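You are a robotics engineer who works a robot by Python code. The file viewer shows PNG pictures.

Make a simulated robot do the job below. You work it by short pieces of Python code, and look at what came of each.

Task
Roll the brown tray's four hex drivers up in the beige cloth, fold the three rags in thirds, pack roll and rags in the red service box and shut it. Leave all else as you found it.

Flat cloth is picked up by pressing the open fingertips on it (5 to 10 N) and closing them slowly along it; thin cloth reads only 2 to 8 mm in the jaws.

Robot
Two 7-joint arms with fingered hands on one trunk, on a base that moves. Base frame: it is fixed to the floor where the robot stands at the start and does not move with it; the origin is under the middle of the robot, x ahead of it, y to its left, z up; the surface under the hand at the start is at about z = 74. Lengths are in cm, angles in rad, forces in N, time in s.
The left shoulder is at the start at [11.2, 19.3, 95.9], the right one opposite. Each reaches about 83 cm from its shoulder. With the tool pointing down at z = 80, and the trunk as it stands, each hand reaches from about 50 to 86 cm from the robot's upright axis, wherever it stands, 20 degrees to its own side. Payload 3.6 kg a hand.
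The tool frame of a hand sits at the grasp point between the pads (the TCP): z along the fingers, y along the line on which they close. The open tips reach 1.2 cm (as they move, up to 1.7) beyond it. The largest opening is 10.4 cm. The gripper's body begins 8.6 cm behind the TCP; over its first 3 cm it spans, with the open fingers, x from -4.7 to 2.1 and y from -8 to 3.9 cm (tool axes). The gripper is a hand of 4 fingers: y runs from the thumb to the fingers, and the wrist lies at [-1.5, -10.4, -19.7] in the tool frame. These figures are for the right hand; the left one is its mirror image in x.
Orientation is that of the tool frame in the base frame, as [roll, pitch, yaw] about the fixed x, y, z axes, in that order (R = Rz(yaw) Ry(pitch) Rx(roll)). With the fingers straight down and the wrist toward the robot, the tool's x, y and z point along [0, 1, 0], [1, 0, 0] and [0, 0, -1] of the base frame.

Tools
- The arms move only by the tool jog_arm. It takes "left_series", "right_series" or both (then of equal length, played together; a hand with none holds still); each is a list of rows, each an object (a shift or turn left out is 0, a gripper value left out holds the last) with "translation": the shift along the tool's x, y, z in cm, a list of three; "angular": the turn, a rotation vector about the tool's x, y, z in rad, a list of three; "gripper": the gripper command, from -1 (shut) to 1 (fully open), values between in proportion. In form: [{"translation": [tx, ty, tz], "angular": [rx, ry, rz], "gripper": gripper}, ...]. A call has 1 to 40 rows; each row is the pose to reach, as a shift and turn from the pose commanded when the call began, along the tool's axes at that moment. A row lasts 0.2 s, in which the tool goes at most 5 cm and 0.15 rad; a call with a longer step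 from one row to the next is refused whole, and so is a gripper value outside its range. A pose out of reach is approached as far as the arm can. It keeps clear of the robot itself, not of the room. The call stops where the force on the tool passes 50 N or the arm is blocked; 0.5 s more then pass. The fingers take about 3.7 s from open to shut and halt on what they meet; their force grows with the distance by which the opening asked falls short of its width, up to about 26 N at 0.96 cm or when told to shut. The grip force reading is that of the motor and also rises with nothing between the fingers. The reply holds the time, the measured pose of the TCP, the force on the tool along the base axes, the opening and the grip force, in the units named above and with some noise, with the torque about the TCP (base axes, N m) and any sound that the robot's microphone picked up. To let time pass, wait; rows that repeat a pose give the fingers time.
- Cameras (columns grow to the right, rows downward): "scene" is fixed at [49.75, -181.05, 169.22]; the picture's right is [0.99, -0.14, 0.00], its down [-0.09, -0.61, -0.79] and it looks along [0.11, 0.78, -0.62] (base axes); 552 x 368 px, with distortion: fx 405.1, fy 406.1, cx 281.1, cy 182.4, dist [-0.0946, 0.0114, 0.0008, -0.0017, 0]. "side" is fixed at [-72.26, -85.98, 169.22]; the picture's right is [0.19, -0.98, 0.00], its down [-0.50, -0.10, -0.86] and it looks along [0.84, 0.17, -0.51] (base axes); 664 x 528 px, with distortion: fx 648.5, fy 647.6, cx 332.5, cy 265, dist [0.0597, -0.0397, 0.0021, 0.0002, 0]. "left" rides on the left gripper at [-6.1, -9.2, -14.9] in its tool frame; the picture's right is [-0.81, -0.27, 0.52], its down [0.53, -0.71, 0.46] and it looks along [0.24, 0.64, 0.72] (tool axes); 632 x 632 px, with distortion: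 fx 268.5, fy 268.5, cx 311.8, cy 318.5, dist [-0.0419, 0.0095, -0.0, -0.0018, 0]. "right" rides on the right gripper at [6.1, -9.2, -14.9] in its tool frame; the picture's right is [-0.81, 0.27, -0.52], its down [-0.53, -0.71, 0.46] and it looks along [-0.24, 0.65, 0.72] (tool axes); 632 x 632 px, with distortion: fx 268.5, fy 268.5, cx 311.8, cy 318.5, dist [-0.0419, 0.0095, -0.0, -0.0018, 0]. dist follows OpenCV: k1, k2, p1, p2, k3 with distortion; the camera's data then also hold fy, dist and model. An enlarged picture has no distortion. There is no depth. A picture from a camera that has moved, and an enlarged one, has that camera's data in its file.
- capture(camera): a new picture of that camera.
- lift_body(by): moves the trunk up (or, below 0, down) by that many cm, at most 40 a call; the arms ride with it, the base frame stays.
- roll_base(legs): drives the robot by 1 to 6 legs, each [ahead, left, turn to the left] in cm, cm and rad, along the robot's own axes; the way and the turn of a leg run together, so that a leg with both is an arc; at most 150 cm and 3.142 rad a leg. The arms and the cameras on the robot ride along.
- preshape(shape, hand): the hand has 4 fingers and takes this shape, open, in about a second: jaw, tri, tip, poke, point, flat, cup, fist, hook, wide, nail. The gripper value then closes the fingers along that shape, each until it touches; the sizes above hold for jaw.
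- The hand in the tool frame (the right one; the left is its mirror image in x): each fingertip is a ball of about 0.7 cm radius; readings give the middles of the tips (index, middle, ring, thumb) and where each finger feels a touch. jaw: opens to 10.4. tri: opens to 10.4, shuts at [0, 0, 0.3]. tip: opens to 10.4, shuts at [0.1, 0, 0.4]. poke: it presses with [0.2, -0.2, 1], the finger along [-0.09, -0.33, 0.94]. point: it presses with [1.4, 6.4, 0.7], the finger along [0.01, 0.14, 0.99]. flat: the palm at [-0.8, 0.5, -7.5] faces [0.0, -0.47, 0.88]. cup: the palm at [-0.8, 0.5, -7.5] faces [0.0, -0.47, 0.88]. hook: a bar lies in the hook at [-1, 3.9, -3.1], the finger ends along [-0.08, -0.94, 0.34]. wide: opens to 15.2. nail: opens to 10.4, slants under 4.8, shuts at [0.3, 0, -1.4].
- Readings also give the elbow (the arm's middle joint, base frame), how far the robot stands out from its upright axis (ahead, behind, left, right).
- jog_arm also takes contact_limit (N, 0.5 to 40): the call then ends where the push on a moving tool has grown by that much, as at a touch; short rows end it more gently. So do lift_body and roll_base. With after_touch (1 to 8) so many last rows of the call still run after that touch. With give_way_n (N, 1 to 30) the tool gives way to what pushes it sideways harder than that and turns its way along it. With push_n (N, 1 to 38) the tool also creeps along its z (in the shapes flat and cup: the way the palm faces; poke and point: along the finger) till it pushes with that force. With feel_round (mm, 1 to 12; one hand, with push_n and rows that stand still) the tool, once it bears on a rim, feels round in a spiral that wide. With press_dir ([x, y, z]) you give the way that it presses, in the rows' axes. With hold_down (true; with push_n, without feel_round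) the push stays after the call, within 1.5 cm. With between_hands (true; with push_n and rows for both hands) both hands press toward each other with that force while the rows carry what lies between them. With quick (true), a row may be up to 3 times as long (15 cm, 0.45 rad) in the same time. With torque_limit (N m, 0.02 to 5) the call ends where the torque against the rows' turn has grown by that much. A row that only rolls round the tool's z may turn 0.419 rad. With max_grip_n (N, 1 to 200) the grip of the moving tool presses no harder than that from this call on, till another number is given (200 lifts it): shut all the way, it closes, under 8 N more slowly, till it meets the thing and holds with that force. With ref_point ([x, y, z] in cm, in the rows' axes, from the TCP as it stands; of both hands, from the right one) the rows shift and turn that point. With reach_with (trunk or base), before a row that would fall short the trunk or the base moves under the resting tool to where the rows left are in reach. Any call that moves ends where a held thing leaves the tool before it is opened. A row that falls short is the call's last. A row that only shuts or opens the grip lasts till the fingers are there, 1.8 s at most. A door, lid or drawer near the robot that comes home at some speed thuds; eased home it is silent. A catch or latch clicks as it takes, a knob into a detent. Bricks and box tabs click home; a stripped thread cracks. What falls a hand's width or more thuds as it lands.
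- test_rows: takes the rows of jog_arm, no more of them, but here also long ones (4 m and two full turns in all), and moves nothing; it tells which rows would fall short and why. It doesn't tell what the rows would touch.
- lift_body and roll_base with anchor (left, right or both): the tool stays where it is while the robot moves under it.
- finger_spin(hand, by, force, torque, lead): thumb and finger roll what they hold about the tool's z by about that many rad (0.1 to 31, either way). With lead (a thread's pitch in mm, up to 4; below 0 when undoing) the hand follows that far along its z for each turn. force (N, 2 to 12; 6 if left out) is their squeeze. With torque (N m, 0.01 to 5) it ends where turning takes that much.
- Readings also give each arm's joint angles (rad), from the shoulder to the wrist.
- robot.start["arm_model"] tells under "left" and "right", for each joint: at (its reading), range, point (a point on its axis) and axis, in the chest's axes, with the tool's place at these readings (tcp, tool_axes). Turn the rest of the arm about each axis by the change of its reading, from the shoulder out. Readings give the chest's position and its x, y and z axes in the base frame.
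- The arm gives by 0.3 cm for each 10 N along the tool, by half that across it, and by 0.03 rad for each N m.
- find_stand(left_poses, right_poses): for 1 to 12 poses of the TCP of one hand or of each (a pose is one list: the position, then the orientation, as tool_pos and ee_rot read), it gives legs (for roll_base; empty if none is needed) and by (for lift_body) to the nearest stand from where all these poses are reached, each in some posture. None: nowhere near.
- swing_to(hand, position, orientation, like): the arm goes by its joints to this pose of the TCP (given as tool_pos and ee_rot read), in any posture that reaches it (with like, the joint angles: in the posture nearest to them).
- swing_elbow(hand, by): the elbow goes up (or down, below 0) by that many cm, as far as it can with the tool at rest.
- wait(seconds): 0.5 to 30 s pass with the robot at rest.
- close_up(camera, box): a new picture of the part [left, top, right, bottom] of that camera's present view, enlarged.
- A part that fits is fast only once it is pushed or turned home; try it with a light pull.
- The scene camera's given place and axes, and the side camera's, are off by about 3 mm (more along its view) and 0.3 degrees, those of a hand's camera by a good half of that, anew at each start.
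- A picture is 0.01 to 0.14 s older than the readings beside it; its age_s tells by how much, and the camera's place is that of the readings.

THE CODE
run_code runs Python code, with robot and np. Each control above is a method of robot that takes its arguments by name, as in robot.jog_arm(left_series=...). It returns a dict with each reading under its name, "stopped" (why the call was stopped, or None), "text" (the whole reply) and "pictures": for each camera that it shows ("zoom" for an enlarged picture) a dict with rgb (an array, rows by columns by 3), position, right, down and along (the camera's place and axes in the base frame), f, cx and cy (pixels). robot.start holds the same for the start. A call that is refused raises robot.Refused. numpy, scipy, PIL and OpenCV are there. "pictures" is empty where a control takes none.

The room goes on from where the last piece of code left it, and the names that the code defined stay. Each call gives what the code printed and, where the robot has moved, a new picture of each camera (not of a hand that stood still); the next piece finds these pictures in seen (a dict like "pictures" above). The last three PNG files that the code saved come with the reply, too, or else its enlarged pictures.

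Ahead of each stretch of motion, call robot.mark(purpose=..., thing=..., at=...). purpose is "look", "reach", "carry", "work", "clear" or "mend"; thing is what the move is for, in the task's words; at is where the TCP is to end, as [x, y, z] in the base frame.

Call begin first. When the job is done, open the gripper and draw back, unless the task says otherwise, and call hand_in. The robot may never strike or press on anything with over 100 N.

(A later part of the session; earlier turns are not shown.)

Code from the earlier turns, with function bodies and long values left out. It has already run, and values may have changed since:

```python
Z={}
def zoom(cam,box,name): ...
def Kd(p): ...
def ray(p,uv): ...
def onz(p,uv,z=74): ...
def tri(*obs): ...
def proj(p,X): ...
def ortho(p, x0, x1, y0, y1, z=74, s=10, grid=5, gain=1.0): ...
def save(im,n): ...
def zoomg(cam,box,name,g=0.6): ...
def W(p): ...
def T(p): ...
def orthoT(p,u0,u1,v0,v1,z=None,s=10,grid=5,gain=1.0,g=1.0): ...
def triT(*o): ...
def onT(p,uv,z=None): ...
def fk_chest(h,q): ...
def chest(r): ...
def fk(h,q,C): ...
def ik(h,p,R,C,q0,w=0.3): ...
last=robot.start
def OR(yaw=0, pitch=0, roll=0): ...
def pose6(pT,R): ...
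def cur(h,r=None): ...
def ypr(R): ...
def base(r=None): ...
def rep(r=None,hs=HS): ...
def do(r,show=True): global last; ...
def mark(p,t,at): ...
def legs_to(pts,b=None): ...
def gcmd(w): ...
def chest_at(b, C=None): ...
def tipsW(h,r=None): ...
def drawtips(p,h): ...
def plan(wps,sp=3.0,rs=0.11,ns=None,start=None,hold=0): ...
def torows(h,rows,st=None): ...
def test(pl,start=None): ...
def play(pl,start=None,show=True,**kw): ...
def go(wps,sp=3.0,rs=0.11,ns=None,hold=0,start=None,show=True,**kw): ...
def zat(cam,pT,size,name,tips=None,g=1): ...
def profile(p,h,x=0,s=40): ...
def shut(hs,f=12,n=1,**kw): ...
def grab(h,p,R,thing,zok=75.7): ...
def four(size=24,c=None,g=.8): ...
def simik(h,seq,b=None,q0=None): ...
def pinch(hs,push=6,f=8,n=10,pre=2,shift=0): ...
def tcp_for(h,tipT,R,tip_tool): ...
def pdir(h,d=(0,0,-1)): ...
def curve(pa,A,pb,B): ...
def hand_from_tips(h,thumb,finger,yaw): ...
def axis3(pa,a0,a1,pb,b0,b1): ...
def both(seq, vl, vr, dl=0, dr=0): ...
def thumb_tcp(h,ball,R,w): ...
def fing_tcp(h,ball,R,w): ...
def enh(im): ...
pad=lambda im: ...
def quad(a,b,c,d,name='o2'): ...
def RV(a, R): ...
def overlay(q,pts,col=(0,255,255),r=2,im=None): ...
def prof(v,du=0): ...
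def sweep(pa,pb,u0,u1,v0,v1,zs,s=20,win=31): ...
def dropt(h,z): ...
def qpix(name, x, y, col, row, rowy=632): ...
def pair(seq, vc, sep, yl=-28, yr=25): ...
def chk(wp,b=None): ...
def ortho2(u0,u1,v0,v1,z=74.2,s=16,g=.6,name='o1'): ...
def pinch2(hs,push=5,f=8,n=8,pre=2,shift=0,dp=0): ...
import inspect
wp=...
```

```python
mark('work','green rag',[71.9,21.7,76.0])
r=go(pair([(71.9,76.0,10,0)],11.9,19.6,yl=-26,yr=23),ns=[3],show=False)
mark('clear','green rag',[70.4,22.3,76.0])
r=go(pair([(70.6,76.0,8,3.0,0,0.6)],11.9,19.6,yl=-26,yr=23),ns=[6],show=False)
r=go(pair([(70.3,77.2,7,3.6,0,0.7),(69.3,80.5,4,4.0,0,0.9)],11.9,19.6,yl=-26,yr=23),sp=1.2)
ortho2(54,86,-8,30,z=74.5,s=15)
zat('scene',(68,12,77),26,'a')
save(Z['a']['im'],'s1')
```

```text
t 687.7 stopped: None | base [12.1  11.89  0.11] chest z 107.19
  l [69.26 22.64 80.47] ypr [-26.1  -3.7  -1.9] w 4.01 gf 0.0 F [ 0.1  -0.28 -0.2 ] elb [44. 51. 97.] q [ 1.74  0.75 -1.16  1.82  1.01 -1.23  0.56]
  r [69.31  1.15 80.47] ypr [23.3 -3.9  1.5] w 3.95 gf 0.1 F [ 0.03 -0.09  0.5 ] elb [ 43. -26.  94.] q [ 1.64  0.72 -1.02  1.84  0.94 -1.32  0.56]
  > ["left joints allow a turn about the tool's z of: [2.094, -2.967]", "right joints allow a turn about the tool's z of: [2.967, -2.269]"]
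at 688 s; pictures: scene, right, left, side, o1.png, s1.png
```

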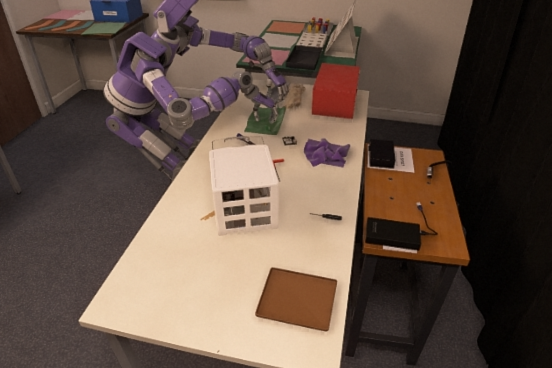

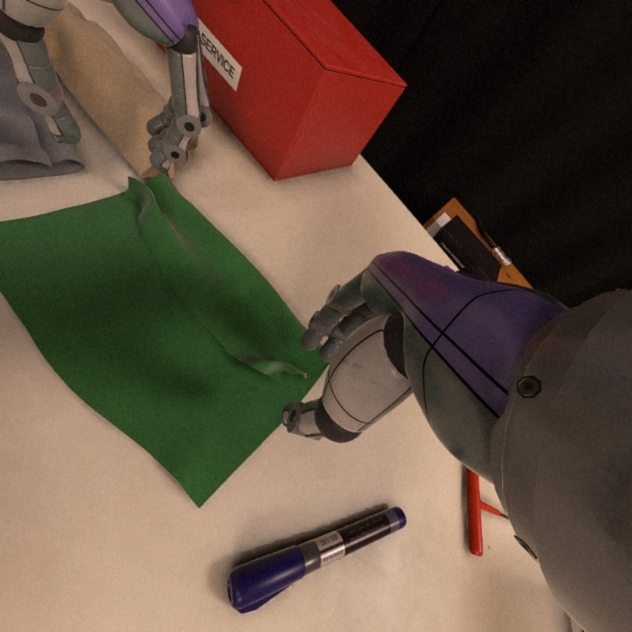

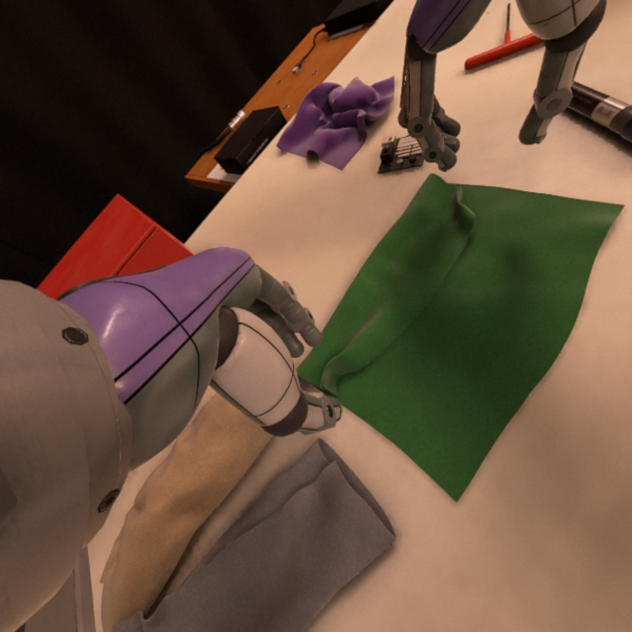

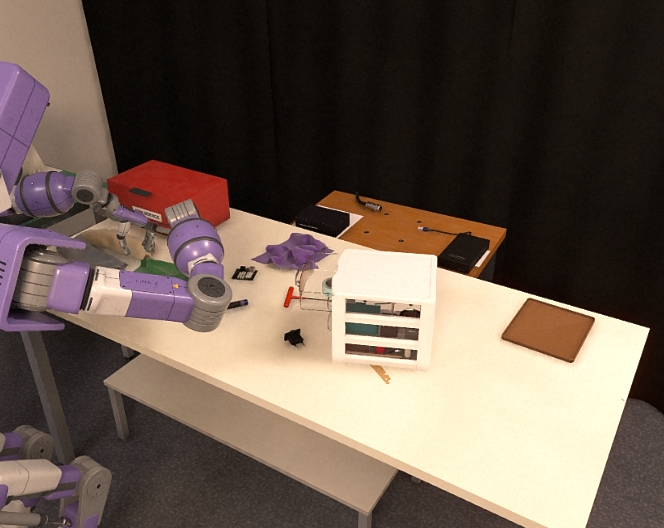

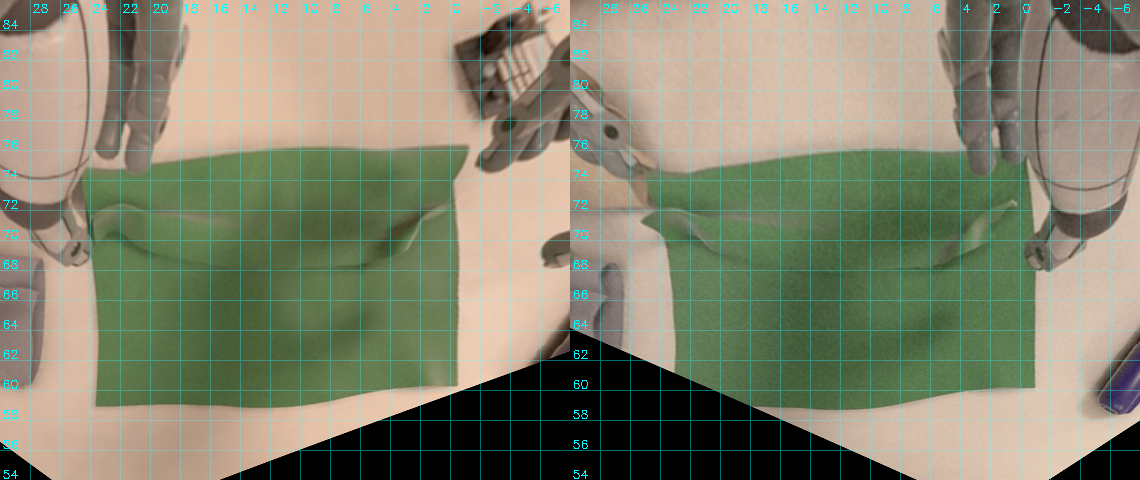

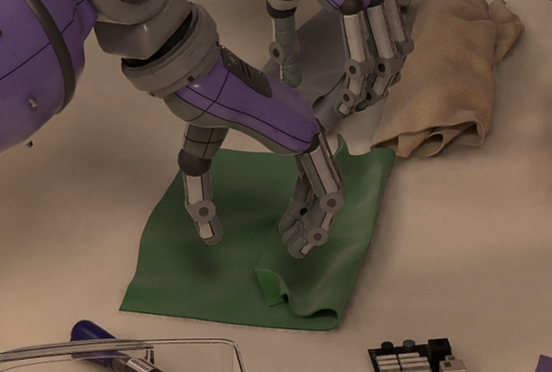

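```python
a=zat('left',(71,22.5,75.5),11,'a',g=.6);b=zat('right',(71,22.5,75.5),11,'b',g=.6);c=zat('left',(71,1,75.5),11,'c',g=.6);d=zat('right',(71,1,75.5),11,'d',g=.6)
quad(a,b,c,d)
e=zat('scene',(71,0,75),10,'e',g=.6);f=zat('scene',(71,22,75),10,'f',g=.6)
save(np.hstack([e['im'],f['im']]),'s1')
```

```text
at 688 s; pictures: o2.png, s1.png
```

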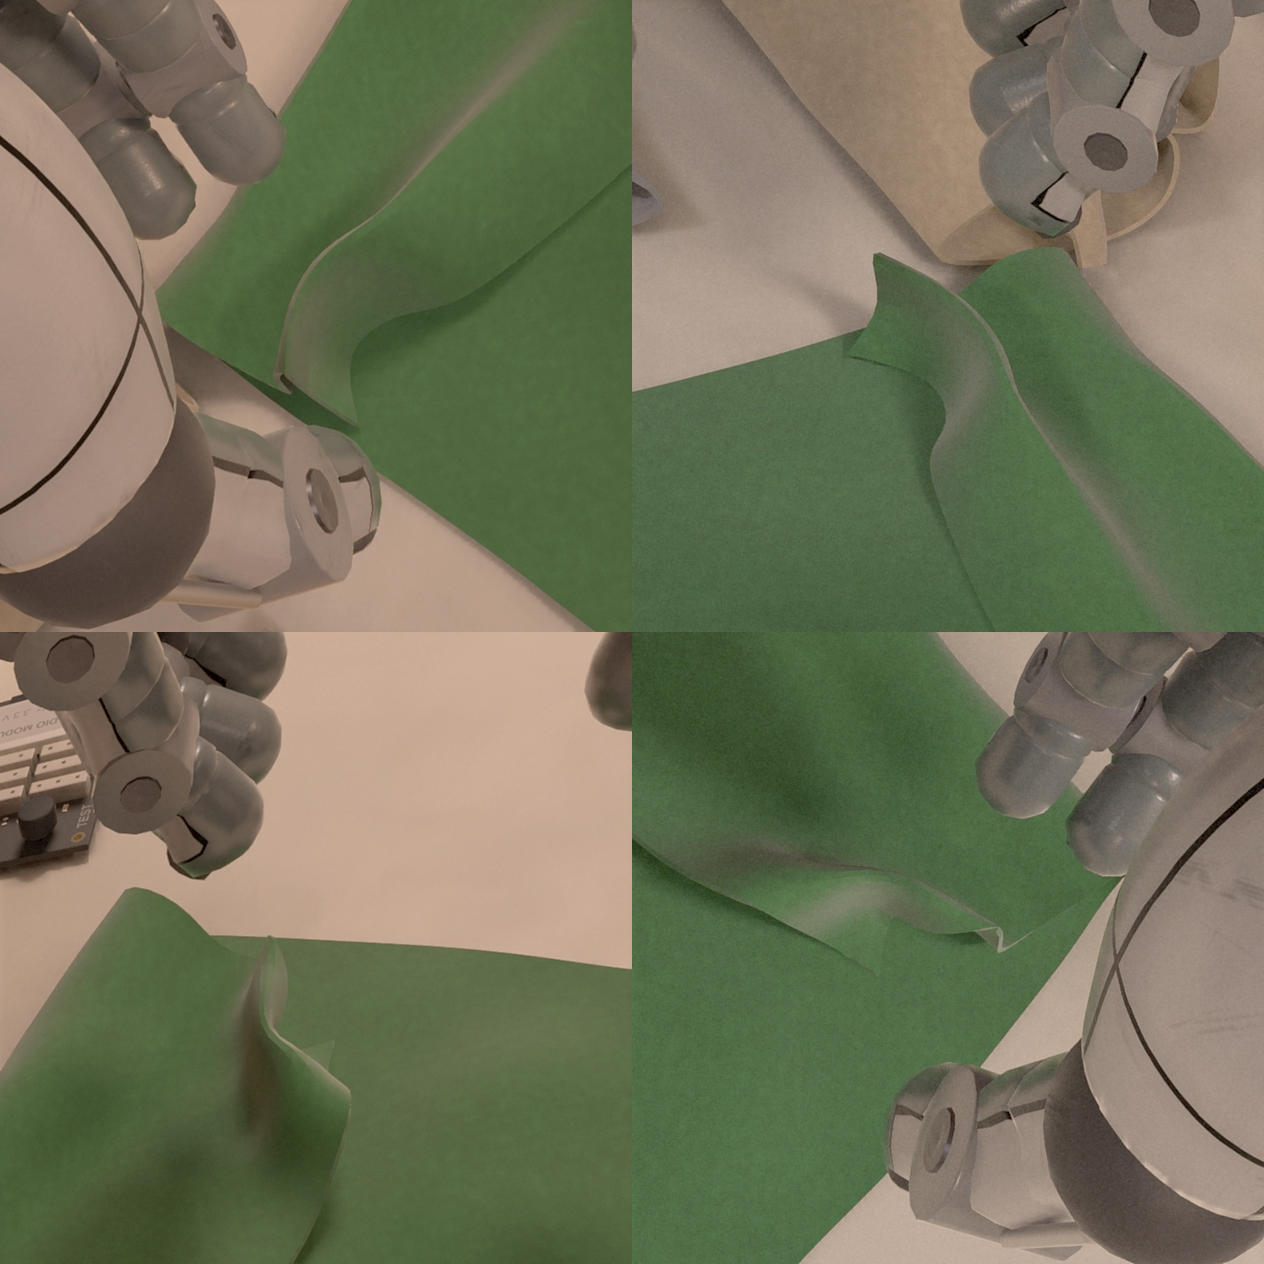

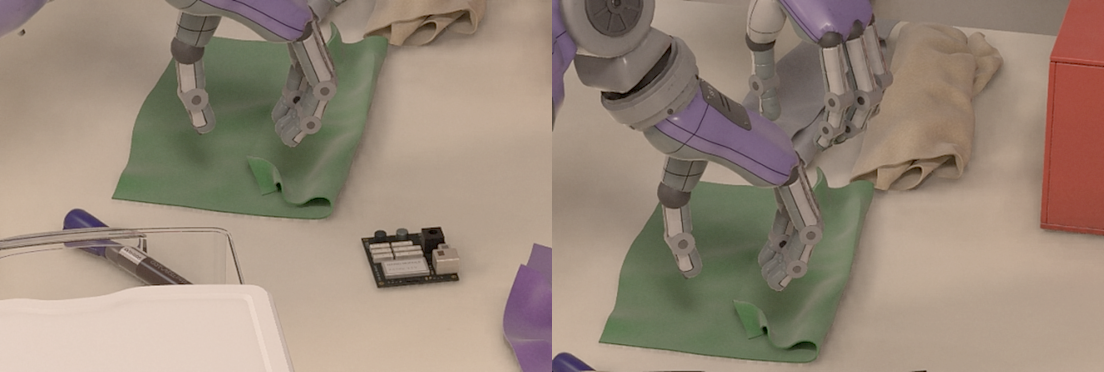

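```python
print('L tip',triT(qpix('a',356,428,0,0),qpix('b',848,355,1,0)))
print('L ridge end',triT(qpix('a',278,375,0,0),qpix('b',876,255,1,0)))
print('L edge bend',triT(qpix('a',356,360,0,0),qpix('b',932,380,1,0)))
print('R tip',triT(qpix('c',333,1042,0,1),qpix('d',878,974,1,1)))
print('R ridge end',triT(qpix('c',270,937,0,1),qpix('d',1000,928,1,1)))
print('R lip top',triT(qpix('c',350,1092,0,1),qpix('d',790,915,1,1)))
for n,(x,y),c_,r__ in [('a',(450,305),0,0),('a',(620,172),0,0),('a',(160,295),0,0),('d',(1003,950),1,1),('d',(1118,880),1,1),('d',(700,875),1,1)]:
    p,uv=qpix(n,x,y,c_,r__);print(n,x,y,onT(p,uv,74.6))
print(T(tipsW('left')),T(tipsW('right')))
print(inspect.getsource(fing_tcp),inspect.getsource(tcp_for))
```

```text
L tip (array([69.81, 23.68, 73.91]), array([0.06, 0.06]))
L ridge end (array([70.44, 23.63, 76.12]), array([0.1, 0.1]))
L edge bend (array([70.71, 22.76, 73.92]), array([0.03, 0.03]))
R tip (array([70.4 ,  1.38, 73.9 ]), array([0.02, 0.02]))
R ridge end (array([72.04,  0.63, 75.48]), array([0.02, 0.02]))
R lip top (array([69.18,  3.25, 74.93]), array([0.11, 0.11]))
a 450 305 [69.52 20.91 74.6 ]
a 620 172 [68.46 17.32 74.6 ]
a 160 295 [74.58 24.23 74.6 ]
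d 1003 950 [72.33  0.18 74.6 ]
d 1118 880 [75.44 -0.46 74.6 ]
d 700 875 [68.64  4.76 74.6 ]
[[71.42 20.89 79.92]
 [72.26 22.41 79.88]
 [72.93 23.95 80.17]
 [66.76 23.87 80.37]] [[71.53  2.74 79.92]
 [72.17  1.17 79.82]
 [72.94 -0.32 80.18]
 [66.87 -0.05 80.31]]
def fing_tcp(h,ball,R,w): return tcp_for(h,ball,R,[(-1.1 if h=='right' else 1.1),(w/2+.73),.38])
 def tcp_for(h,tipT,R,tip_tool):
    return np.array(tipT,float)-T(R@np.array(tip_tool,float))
at 688 s; pictures: none, as the robot has not moved
```

```python
def span(h,th,an,z,pitch=2):
    # thumb ball at th (u,v), midpoint of index/middle at an (u,v); returns (tcp,R,w)
    d=np.array(an,float)-np.array(th,float);L=np.linalg.norm(d);off=0.25*(1 if h=='left' else -1)
    D=np.sqrt(L*L-off*off);yaw=np.degrees(np.arctan2(d[1],d[0])-np.arctan2(off,D));w=D-1.46
    R=OR(yaw,pitch);p=thumb_tcp(h,[th[0],th[1],z],R,w)
    return (p,R,w)
aL=(73.9,21.0);aR=(74.3,3.9)
w1={'left':[span('left',(68.6,23.5),aL,77.6),span('left',(69.6,23.3),aL,76.1),span('left',(70.7,23.1),aL,75.3)],
    'right':[span('right',(69.3,0.2),aR,77.6),span('right',(70.1,0.9),aR,76.1),span('right',(70.9,1.6),aR,75.3)]}
for h in w1:
    for a in w1[h]: print(h,a[0],ypr(a[1]).round(0),round(a[2],2))
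print(span('left',(66.9,23.2),aL,75.1)[::2],span('right',(68.3,-0.3),aR,75.1)[::2])
chk(w1)
```

```text
left [71.18 22.15 78.03] [-28.   2.  -0.] 4.39
left [71.67 22.05 76.51] [-31.   2.  -0.] 3.41
left [72.21 21.96 75.7 ] [-37.   2.   0.] 2.36
right [71.71  2.14 78.04] [39.  2. -0.] 4.76
right [72.11  2.49 76.52] [38.  2.  0.] 3.7
right [72.51  2.84 75.7 ] [38.  2.  0.] 2.64
(array([70.35, 21.99, 75.56]), np.float64(5.873314393914938)) (array([71.21,  1.89, 75.56]), np.float64(5.859665292894205))
  l [71.18 22.15 78.03] [-28.   2.  -0.] q [ 1.67  0.74 -1.17  1.8   0.89 -1.08  0.54] err 0.0 0.00 elb [43. 51. 95.] wr [62. 29. 97.]
  l [71.67 22.05 76.51] [-31.   2.  -0.] q [ 1.66  0.73 -1.19  1.74  0.93 -1.02  0.44] err 0.0 0.00 elb [43. 50. 95.] wr [63. 29. 96.]
  l [72.21 21.96 75.7 ] [-37.   2.   0.] q [ 1.66  0.72 -1.2   1.67  1.03 -0.96  0.27] err 0.0 0.00 elb [43. 50. 95.] wr [64. 30. 95.]
  r [71.71  2.14 78.04] [39.  2. -0.] q [ 1.59  0.71 -1.02  1.71  1.03 -1.08  0.19] err 0.0 0.00 elb [ 43. -26.  93.] wr [64. -6. 97.]
  r [72.11  2.49 76.52] [38.  2.  0.] q [ 1.57  0.69 -1.04  1.68  1.01 -1.05  0.19] err 0.0 0.00 elb [ 43. -25.  93.] wr [64. -6. 96.]
  r [72.51  2.84 75.7 ] [38.  2.  0.] q [ 1.56  0.67 -1.04  1.66  0.98 -1.04  0.2 ] err 0.0 0.00 elb [ 43. -24.  92.] wr [65. -5. 95.]
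at 688 s; pictures: none, as the robot has not moved
```

```python
mark('mend','green rag',w1['left'][-1][0])
r=go(w1,sp=1.0)
a=zat('left',(71,22.5,75.5),11,'a',g=.6);b=zat('right',(71,22.5,75.5),11,'b',g=.6);c=zat('left',(71,1,75.5),11,'c',g=.6);d=zat('right',(71,1,75.5),11,'d',g=.6)
quad(a,b,c,d)
print(T(tipsW('left')),T(tipsW('right')))
```

```text
t 690.0 stopped: None | base [12.1  11.89  0.11] chest z 107.28
  l [72.26 21.88 75.72] ypr [-36.9   2.1   0.1] w 2.57 gf 10.8 F [-0.2  -0.61  0.2 ] elb [43. 50. 94.] q [ 1.66  0.72 -1.19  1.67  1.02 -0.96  0.27]
  r [72.52  2.95 75.76] ypr [37.7  2.4  0.1] w 2.98 gf 11.9 F [0.15 0.16 0.8 ] elb [ 43. -25.  92.] q [ 1.57  0.68 -1.06  1.66  0.99 -1.02  0.2 ]
  > ["left joints allow a turn about the tool's z of: [1.745, -2.967]", "right joints allow a turn about the tool's z of: [2.793, -1.571]"]
[[73.43 20.26 75.52]
 [74.28 21.66 75.36]
 [75.29 23.15 75.77]
 [70.91 22.88 75.42]] [[73.65  4.61 75.58]
 [74.98  3.48 75.52]
 [75.72  1.94 75.84]
 [71.11  1.76 75.42]]
at 691 s; pictures: scene, right, left, side, o2.png
```

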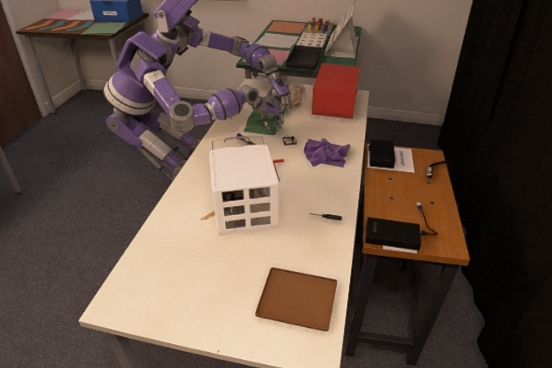

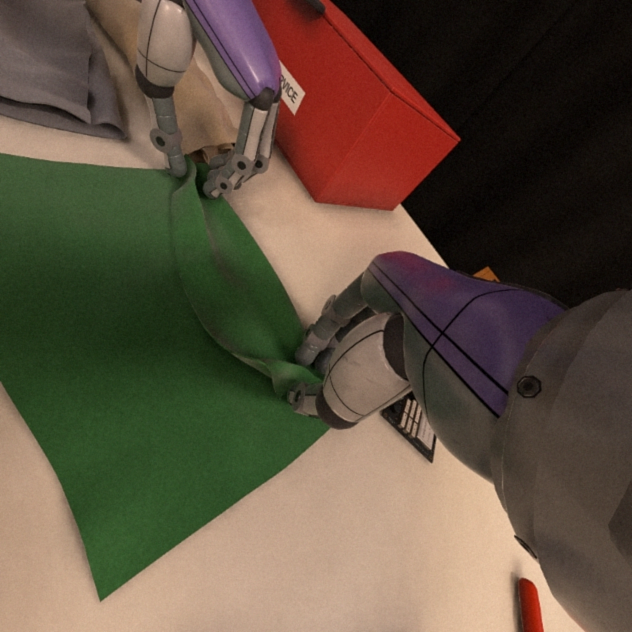

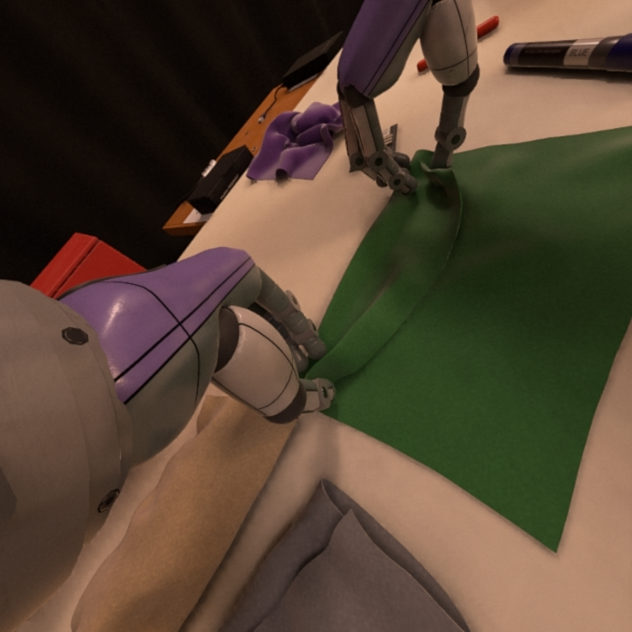

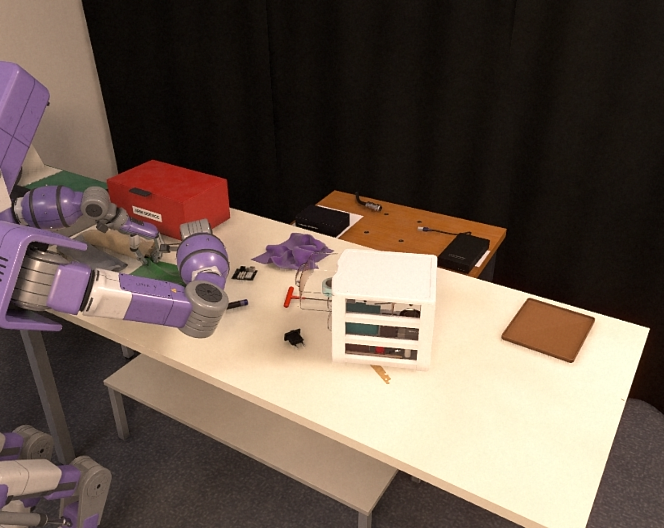

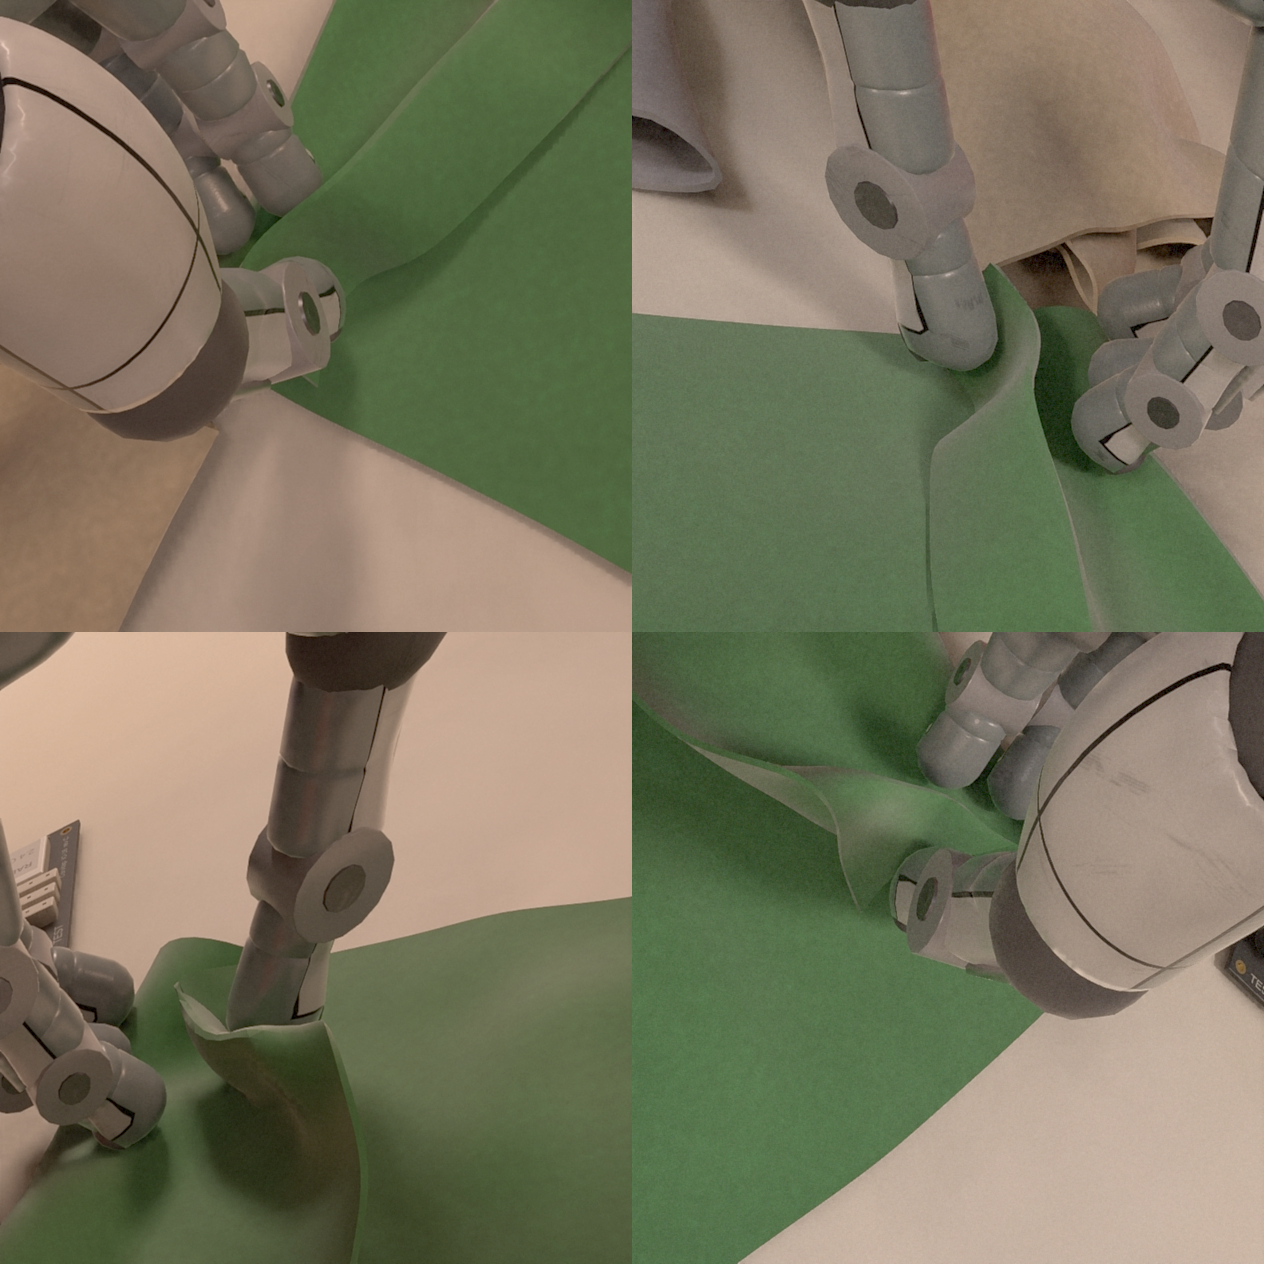

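```python
for n,(x,y),c_,r__ in [('d',(858,908),1,1),('d',(892,878),1,1),('d',(840,860),1,1),('a',(318,385),0,0),('a',(375,275),0,0)]:
    p,uv=qpix(n,x,y,c_,r__);print(n,x,y,onT(p,uv,74.0))
print(triT(qpix('c',325,1022,0,1),qpix('d',832,830,1,1)))
P=[dropt('right',74.0)[3],T(tipsW('right'))[3]]
save(np.hstack([overlay(Z['d'],P,r=4),overlay(Z['a'],[dropt('left',74.0)[3],T(tipsW('left'))[3]],r=4)]),'s1')
```

```text
d 858 908 [70.58  2.36 74.  ]
d 892 878 [71.55  2.55 74.  ]
d 840 860 [70.7   3.32 74.  ]
a 318 385 [71.25 23.65 74.  ]
a 375 275 [71.27 21.35 74.  ]
(array([69.68,  3.65, 76.04]), array([0.05, 0.05]))
at 691 s; pictures: s1.png
```

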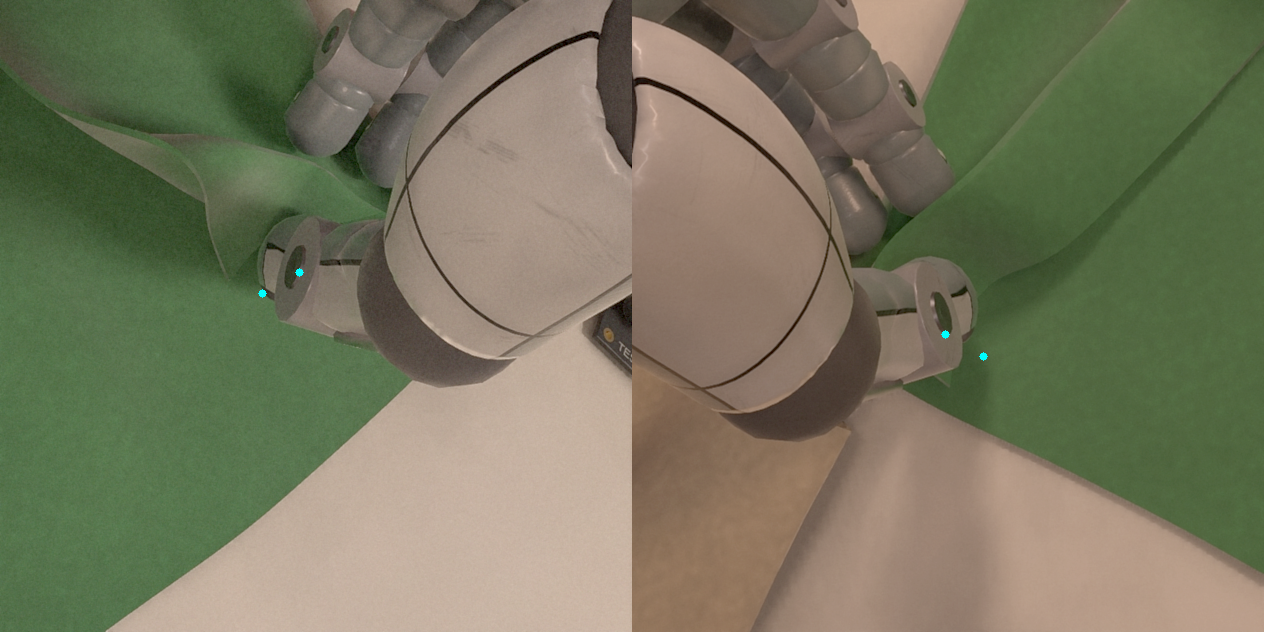

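```python
RL=OR(-22,-2);RR=OR(27,-2)
wp={'left':[([72.1,21.8,78.0],OR(-32,1),2.5),([73.4,21.2,78.6],OR(-26,-1),1.4),([74.8,20.9,77.6],RL,.4),([74.5,21.0,76.1],RL,.4),([72.9,21.4,75.6],RL,.4)],
    'right':[([72.4,2.8,78.0],OR(34,1),2.9),([73.8,3.2,78.6],OR(30,-1),1.6),([75.4,3.4,77.6],RR,.4),([75.1,3.2,76.3],RR,.4),([73.6,2.6,75.6],RR,.4)]}
mark('mend','green rag',[72.9,21.4,75.6])
r=go(wp,sp=.9)
a=zat('left',(71,22.5,75.5),11,'a',g=.6);b=zat('right',(71,22.5,75.5),11,'b',g=.6);c=zat('left',(71,1,75.5),11,'c',g=.6);d=zat('right',(71,1,75.5),11,'d',g=.6)
quad(a,b,c,d)
print(T(tipsW('left')),T(tipsW('right')))
```

```text
t 694.2 stopped: None | base [12.11 11.89  0.11] chest z 107.19
  l [72.84 21.43 75.51] ypr [-22.2  -2.1   0. ] w 0.48 gf 0.0 F [ 0.34 -0.62  0.  ] elb [45. 48. 94.] q [ 1.69  0.64 -1.22  1.66  0.86 -1.13  0.61]
  r [73.64  2.51 75.57] ypr [26.8 -2.1  0.1] w 0.52 gf 5.9 F [0.12 0.26 0.6 ] elb [ 45. -23.  92.] q [ 1.6   0.61 -1.06  1.61  0.88 -1.16  0.4 ]
  > ["left joints allow a turn about the tool's z of: [1.571, -2.269]", "right joints allow a turn about the tool's z of: [2.269, -1.571]"]
[[73.44 20.52 75.01]
 [74.15 22.04 74.99]
 [74.87 23.59 75.46]
 [72.   21.82 75.25]] [[74.04  3.33 75.18]
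 [74.8   1.86 75.23]
 [75.38  0.27 75.55]
 [73.38  2.33 75.52]]
at 694 s; pictures: scene, right, left, side, o2.png
```

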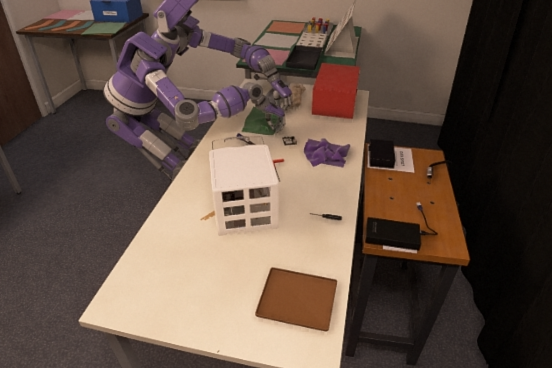

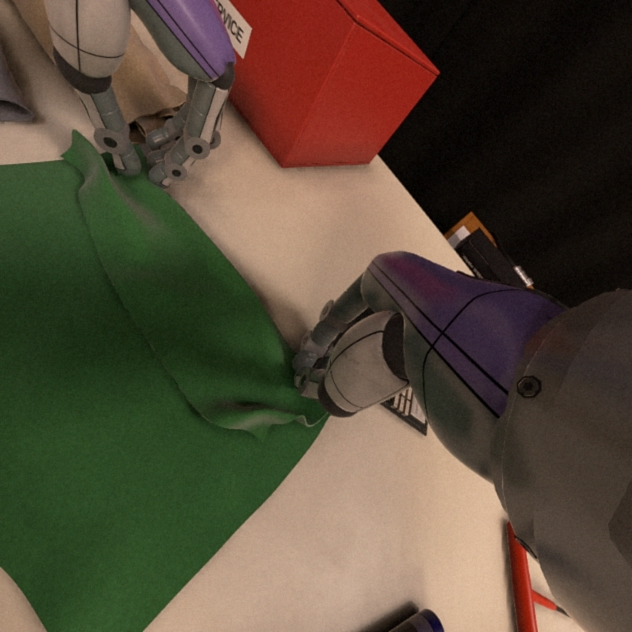

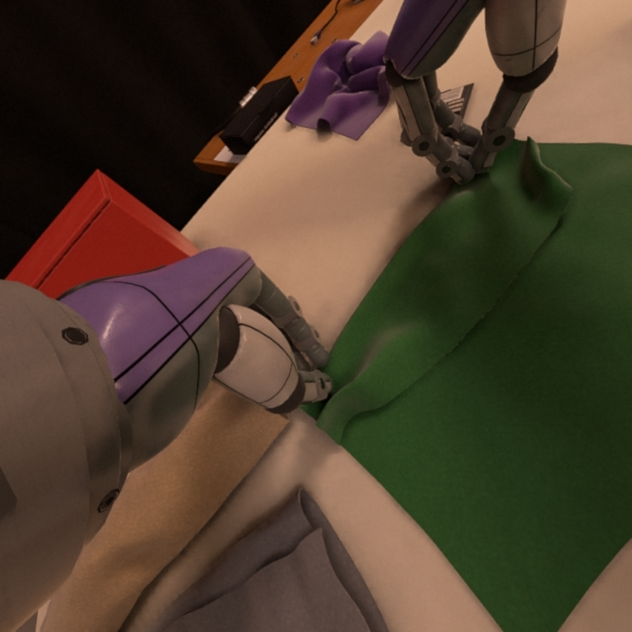

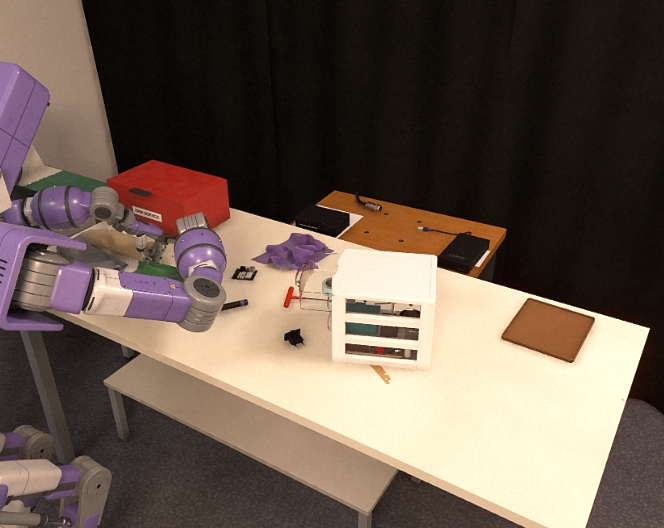

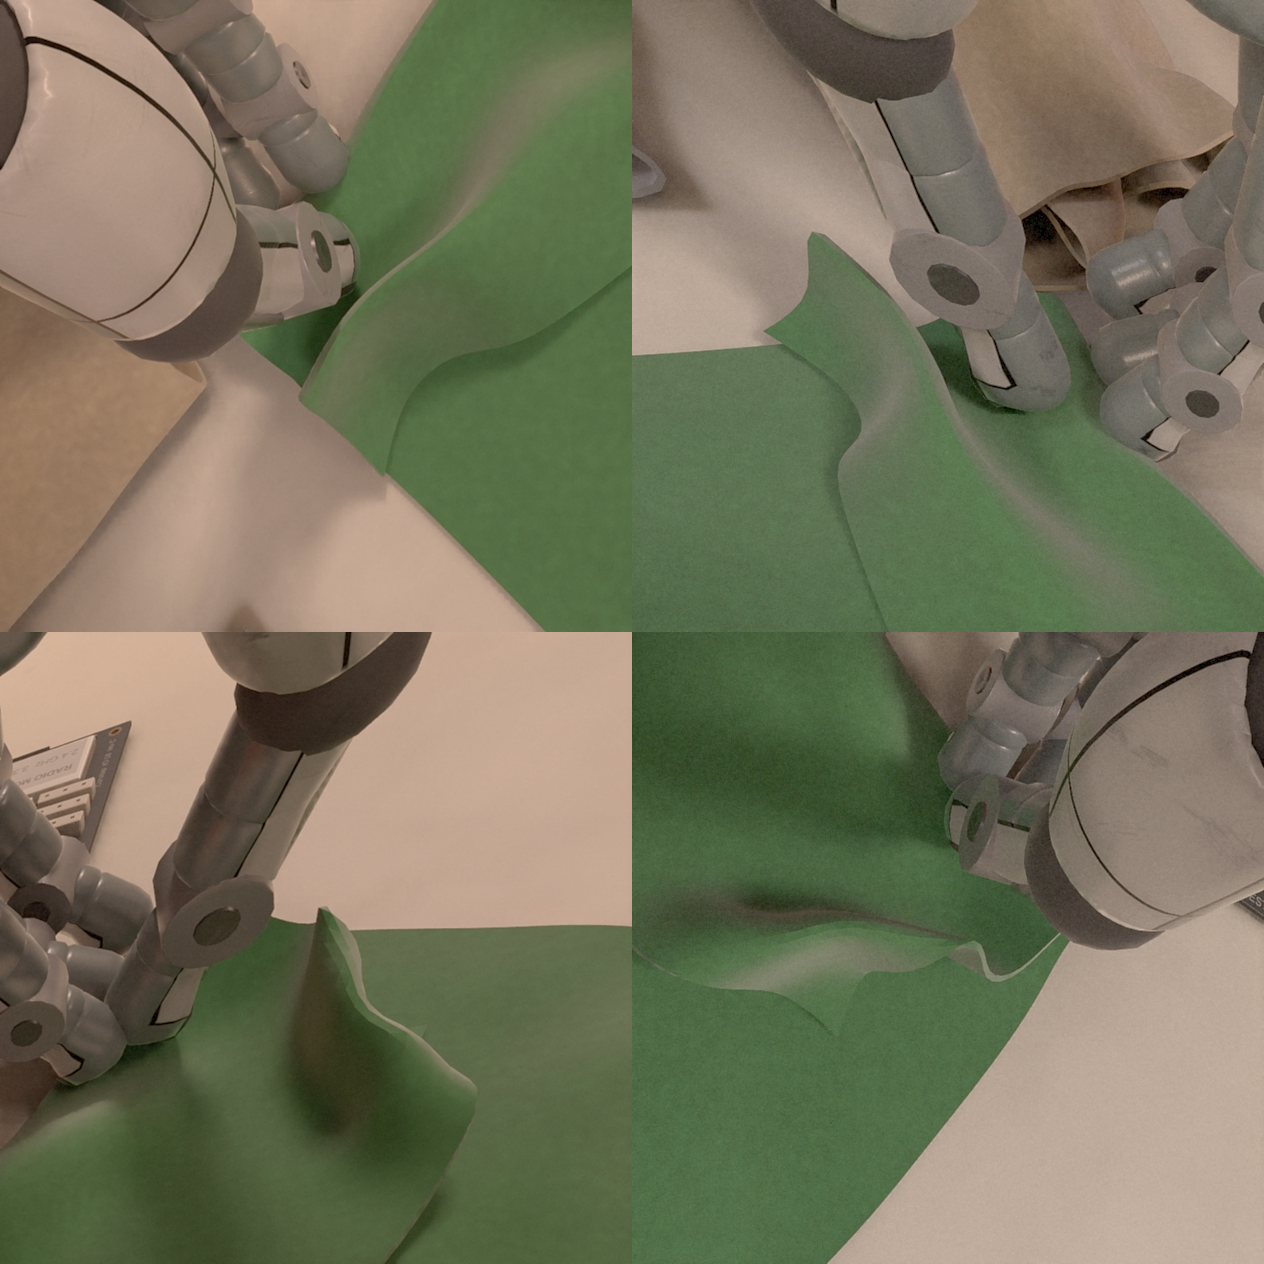

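```python
ortho2(54,86,-8,30,z=74.4,s=15)
print('L tip',triT(qpix('a',385,476,0,0),qpix('b',765,331,1,0)))
print('L ridge end',triT(qpix('a',302,398,0,0),qpix('b',813,235,1,0)))
print('R tip',triT(qpix('c',425,1028,0,1),qpix('d',836,1035,1,1)))
print('R ridge end',triT(qpix('c',322,908,0,1),qpix('d',975,943,1,1)))
a=zat('right',(70,23,75.5),5,'a',g=.5);b=zat('right',(70,1,75.5),5,'b',g=.5);c=zat('left',(70,23.3,75.5),5,'c',g=.5);d=zat('scene',(70,1,75.5),6,'d',g=.5)
quad(a,b,c,d)
```

```text
L tip (array([68.63, 23.73, 74.27]), array([0.05, 0.05]))
L ridge end (array([69.53, 23.32, 76.46]), array([0.14, 0.14]))
R tip (array([69.04,  0.91, 73.93]), array([0.03, 0.03]))
R ridge end (array([71.06,  0.85, 76.23]), array([0.01, 0.01]))
at 694 s; pictures: o1.png, o2.png
```

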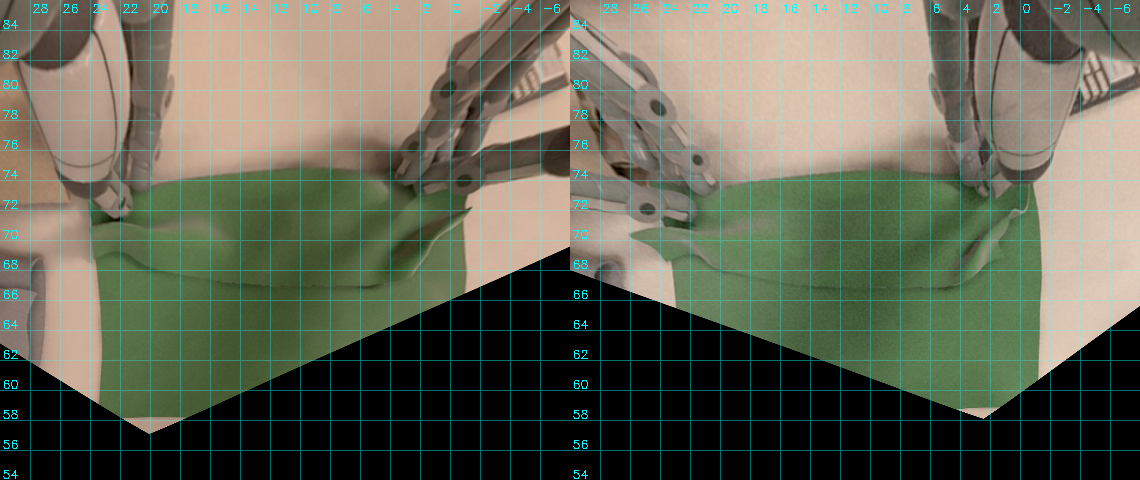

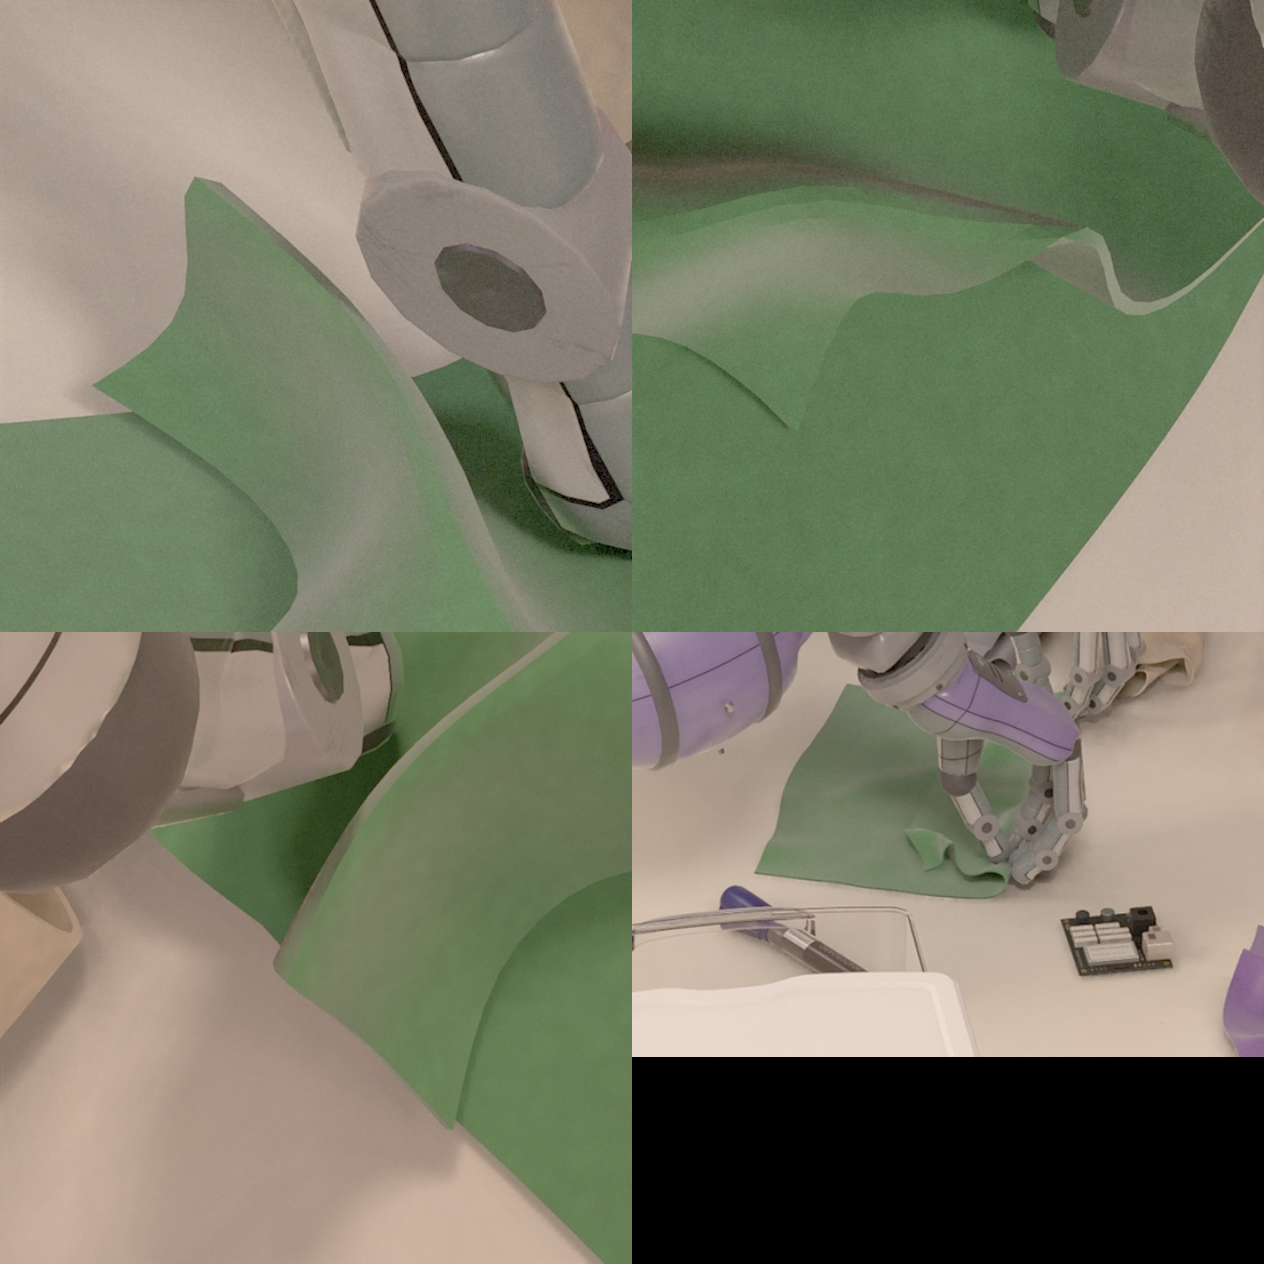

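```python
RL=OR(-22,-1);RR=OR(27,-1)
pL=np.array([71.6,21.5,75.45]);pR=np.array([72.2,2.3,75.45])
wp={'left':[([72.9,21.4,76.7],RL,.4),([71.8,21.5,76.7],RL,.4),(pL,RL,.4)],
    'right':[([73.7,2.6,76.9],RR,.4),([72.4,2.4,76.9],RR,.4),(pR,RR,.4)]}
mark('mend','green rag',pL)
r=go(wp,sp=.8)
a=zat('left',(70,22.5,75.5),11,'a',g=.6);b=zat('right',(70,22.5,75.5),11,'b',g=.6);c=zat('left',(70,1,75.5),11,'c',g=.6);d=zat('right',(70,1,75.5),11,'d',g=.6)
quad(a,b,c,d)
print(T(tipsW('left')),T(tipsW('right')))
print([l for l in last['text'].split('\n') if 'fingertips' in l])
```

```text
t 695.4 stopped: stopped in row 4 (right hand): the held thing left the tool; the commanded pose is now the measured one | base [12.1  11.89  0.11] chest z 107.29
  l [72.51 21.45 76.81] ypr [-22.2  -0.9  -0.2] w 0.48 gf 0.1 F [ 0.09 -0.82 -0.1 ] elb [45. 48. 95.] q [ 1.69  0.66 -1.2   1.7   0.85 -1.14  0.62]
  r [73.14  2.5  76.95] ypr [26.8 -1.1 -0.2] w 0.38 gf 0.1 F [0.08 0.35 0.7 ] elb [ 44. -24.  93.] q [ 1.61  0.63 -1.06  1.66  0.88 -1.17  0.43]
  > ["left joints allow a turn about the tool's z of: [1.745, -2.443]", "right joints allow a turn about the tool's z of: [2.443, -1.571]", 'stopped in row 4 (right hand): the held thing left the tool; the commanded pose is now the measured one']
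[[73.11 20.54 76.33]
 [73.82 22.06 76.31]
 [74.53 23.62 76.77]
 [71.67 21.84 76.53]] [[73.62  3.42 76.5 ]
 [74.52  1.99 76.53]
 [75.21  0.35 76.96]
 [72.29  2.04 76.67]]
['left_fingertips: [[-0.61, 0.91, 0.47], [1.06, 1.0, 0.48], [2.77, 1.06, 0.01], [0.05, -0.92, 0.29]]', 'right_fingertips: [[0.61, 0.85, 0.43], [-1.08, 1.01, 0.4], [-2.85, 0.88, -0.02], [-0.02, -0.96, 0.3]]']
at 695 s; pictures: scene, right, left, side, o2.png
```

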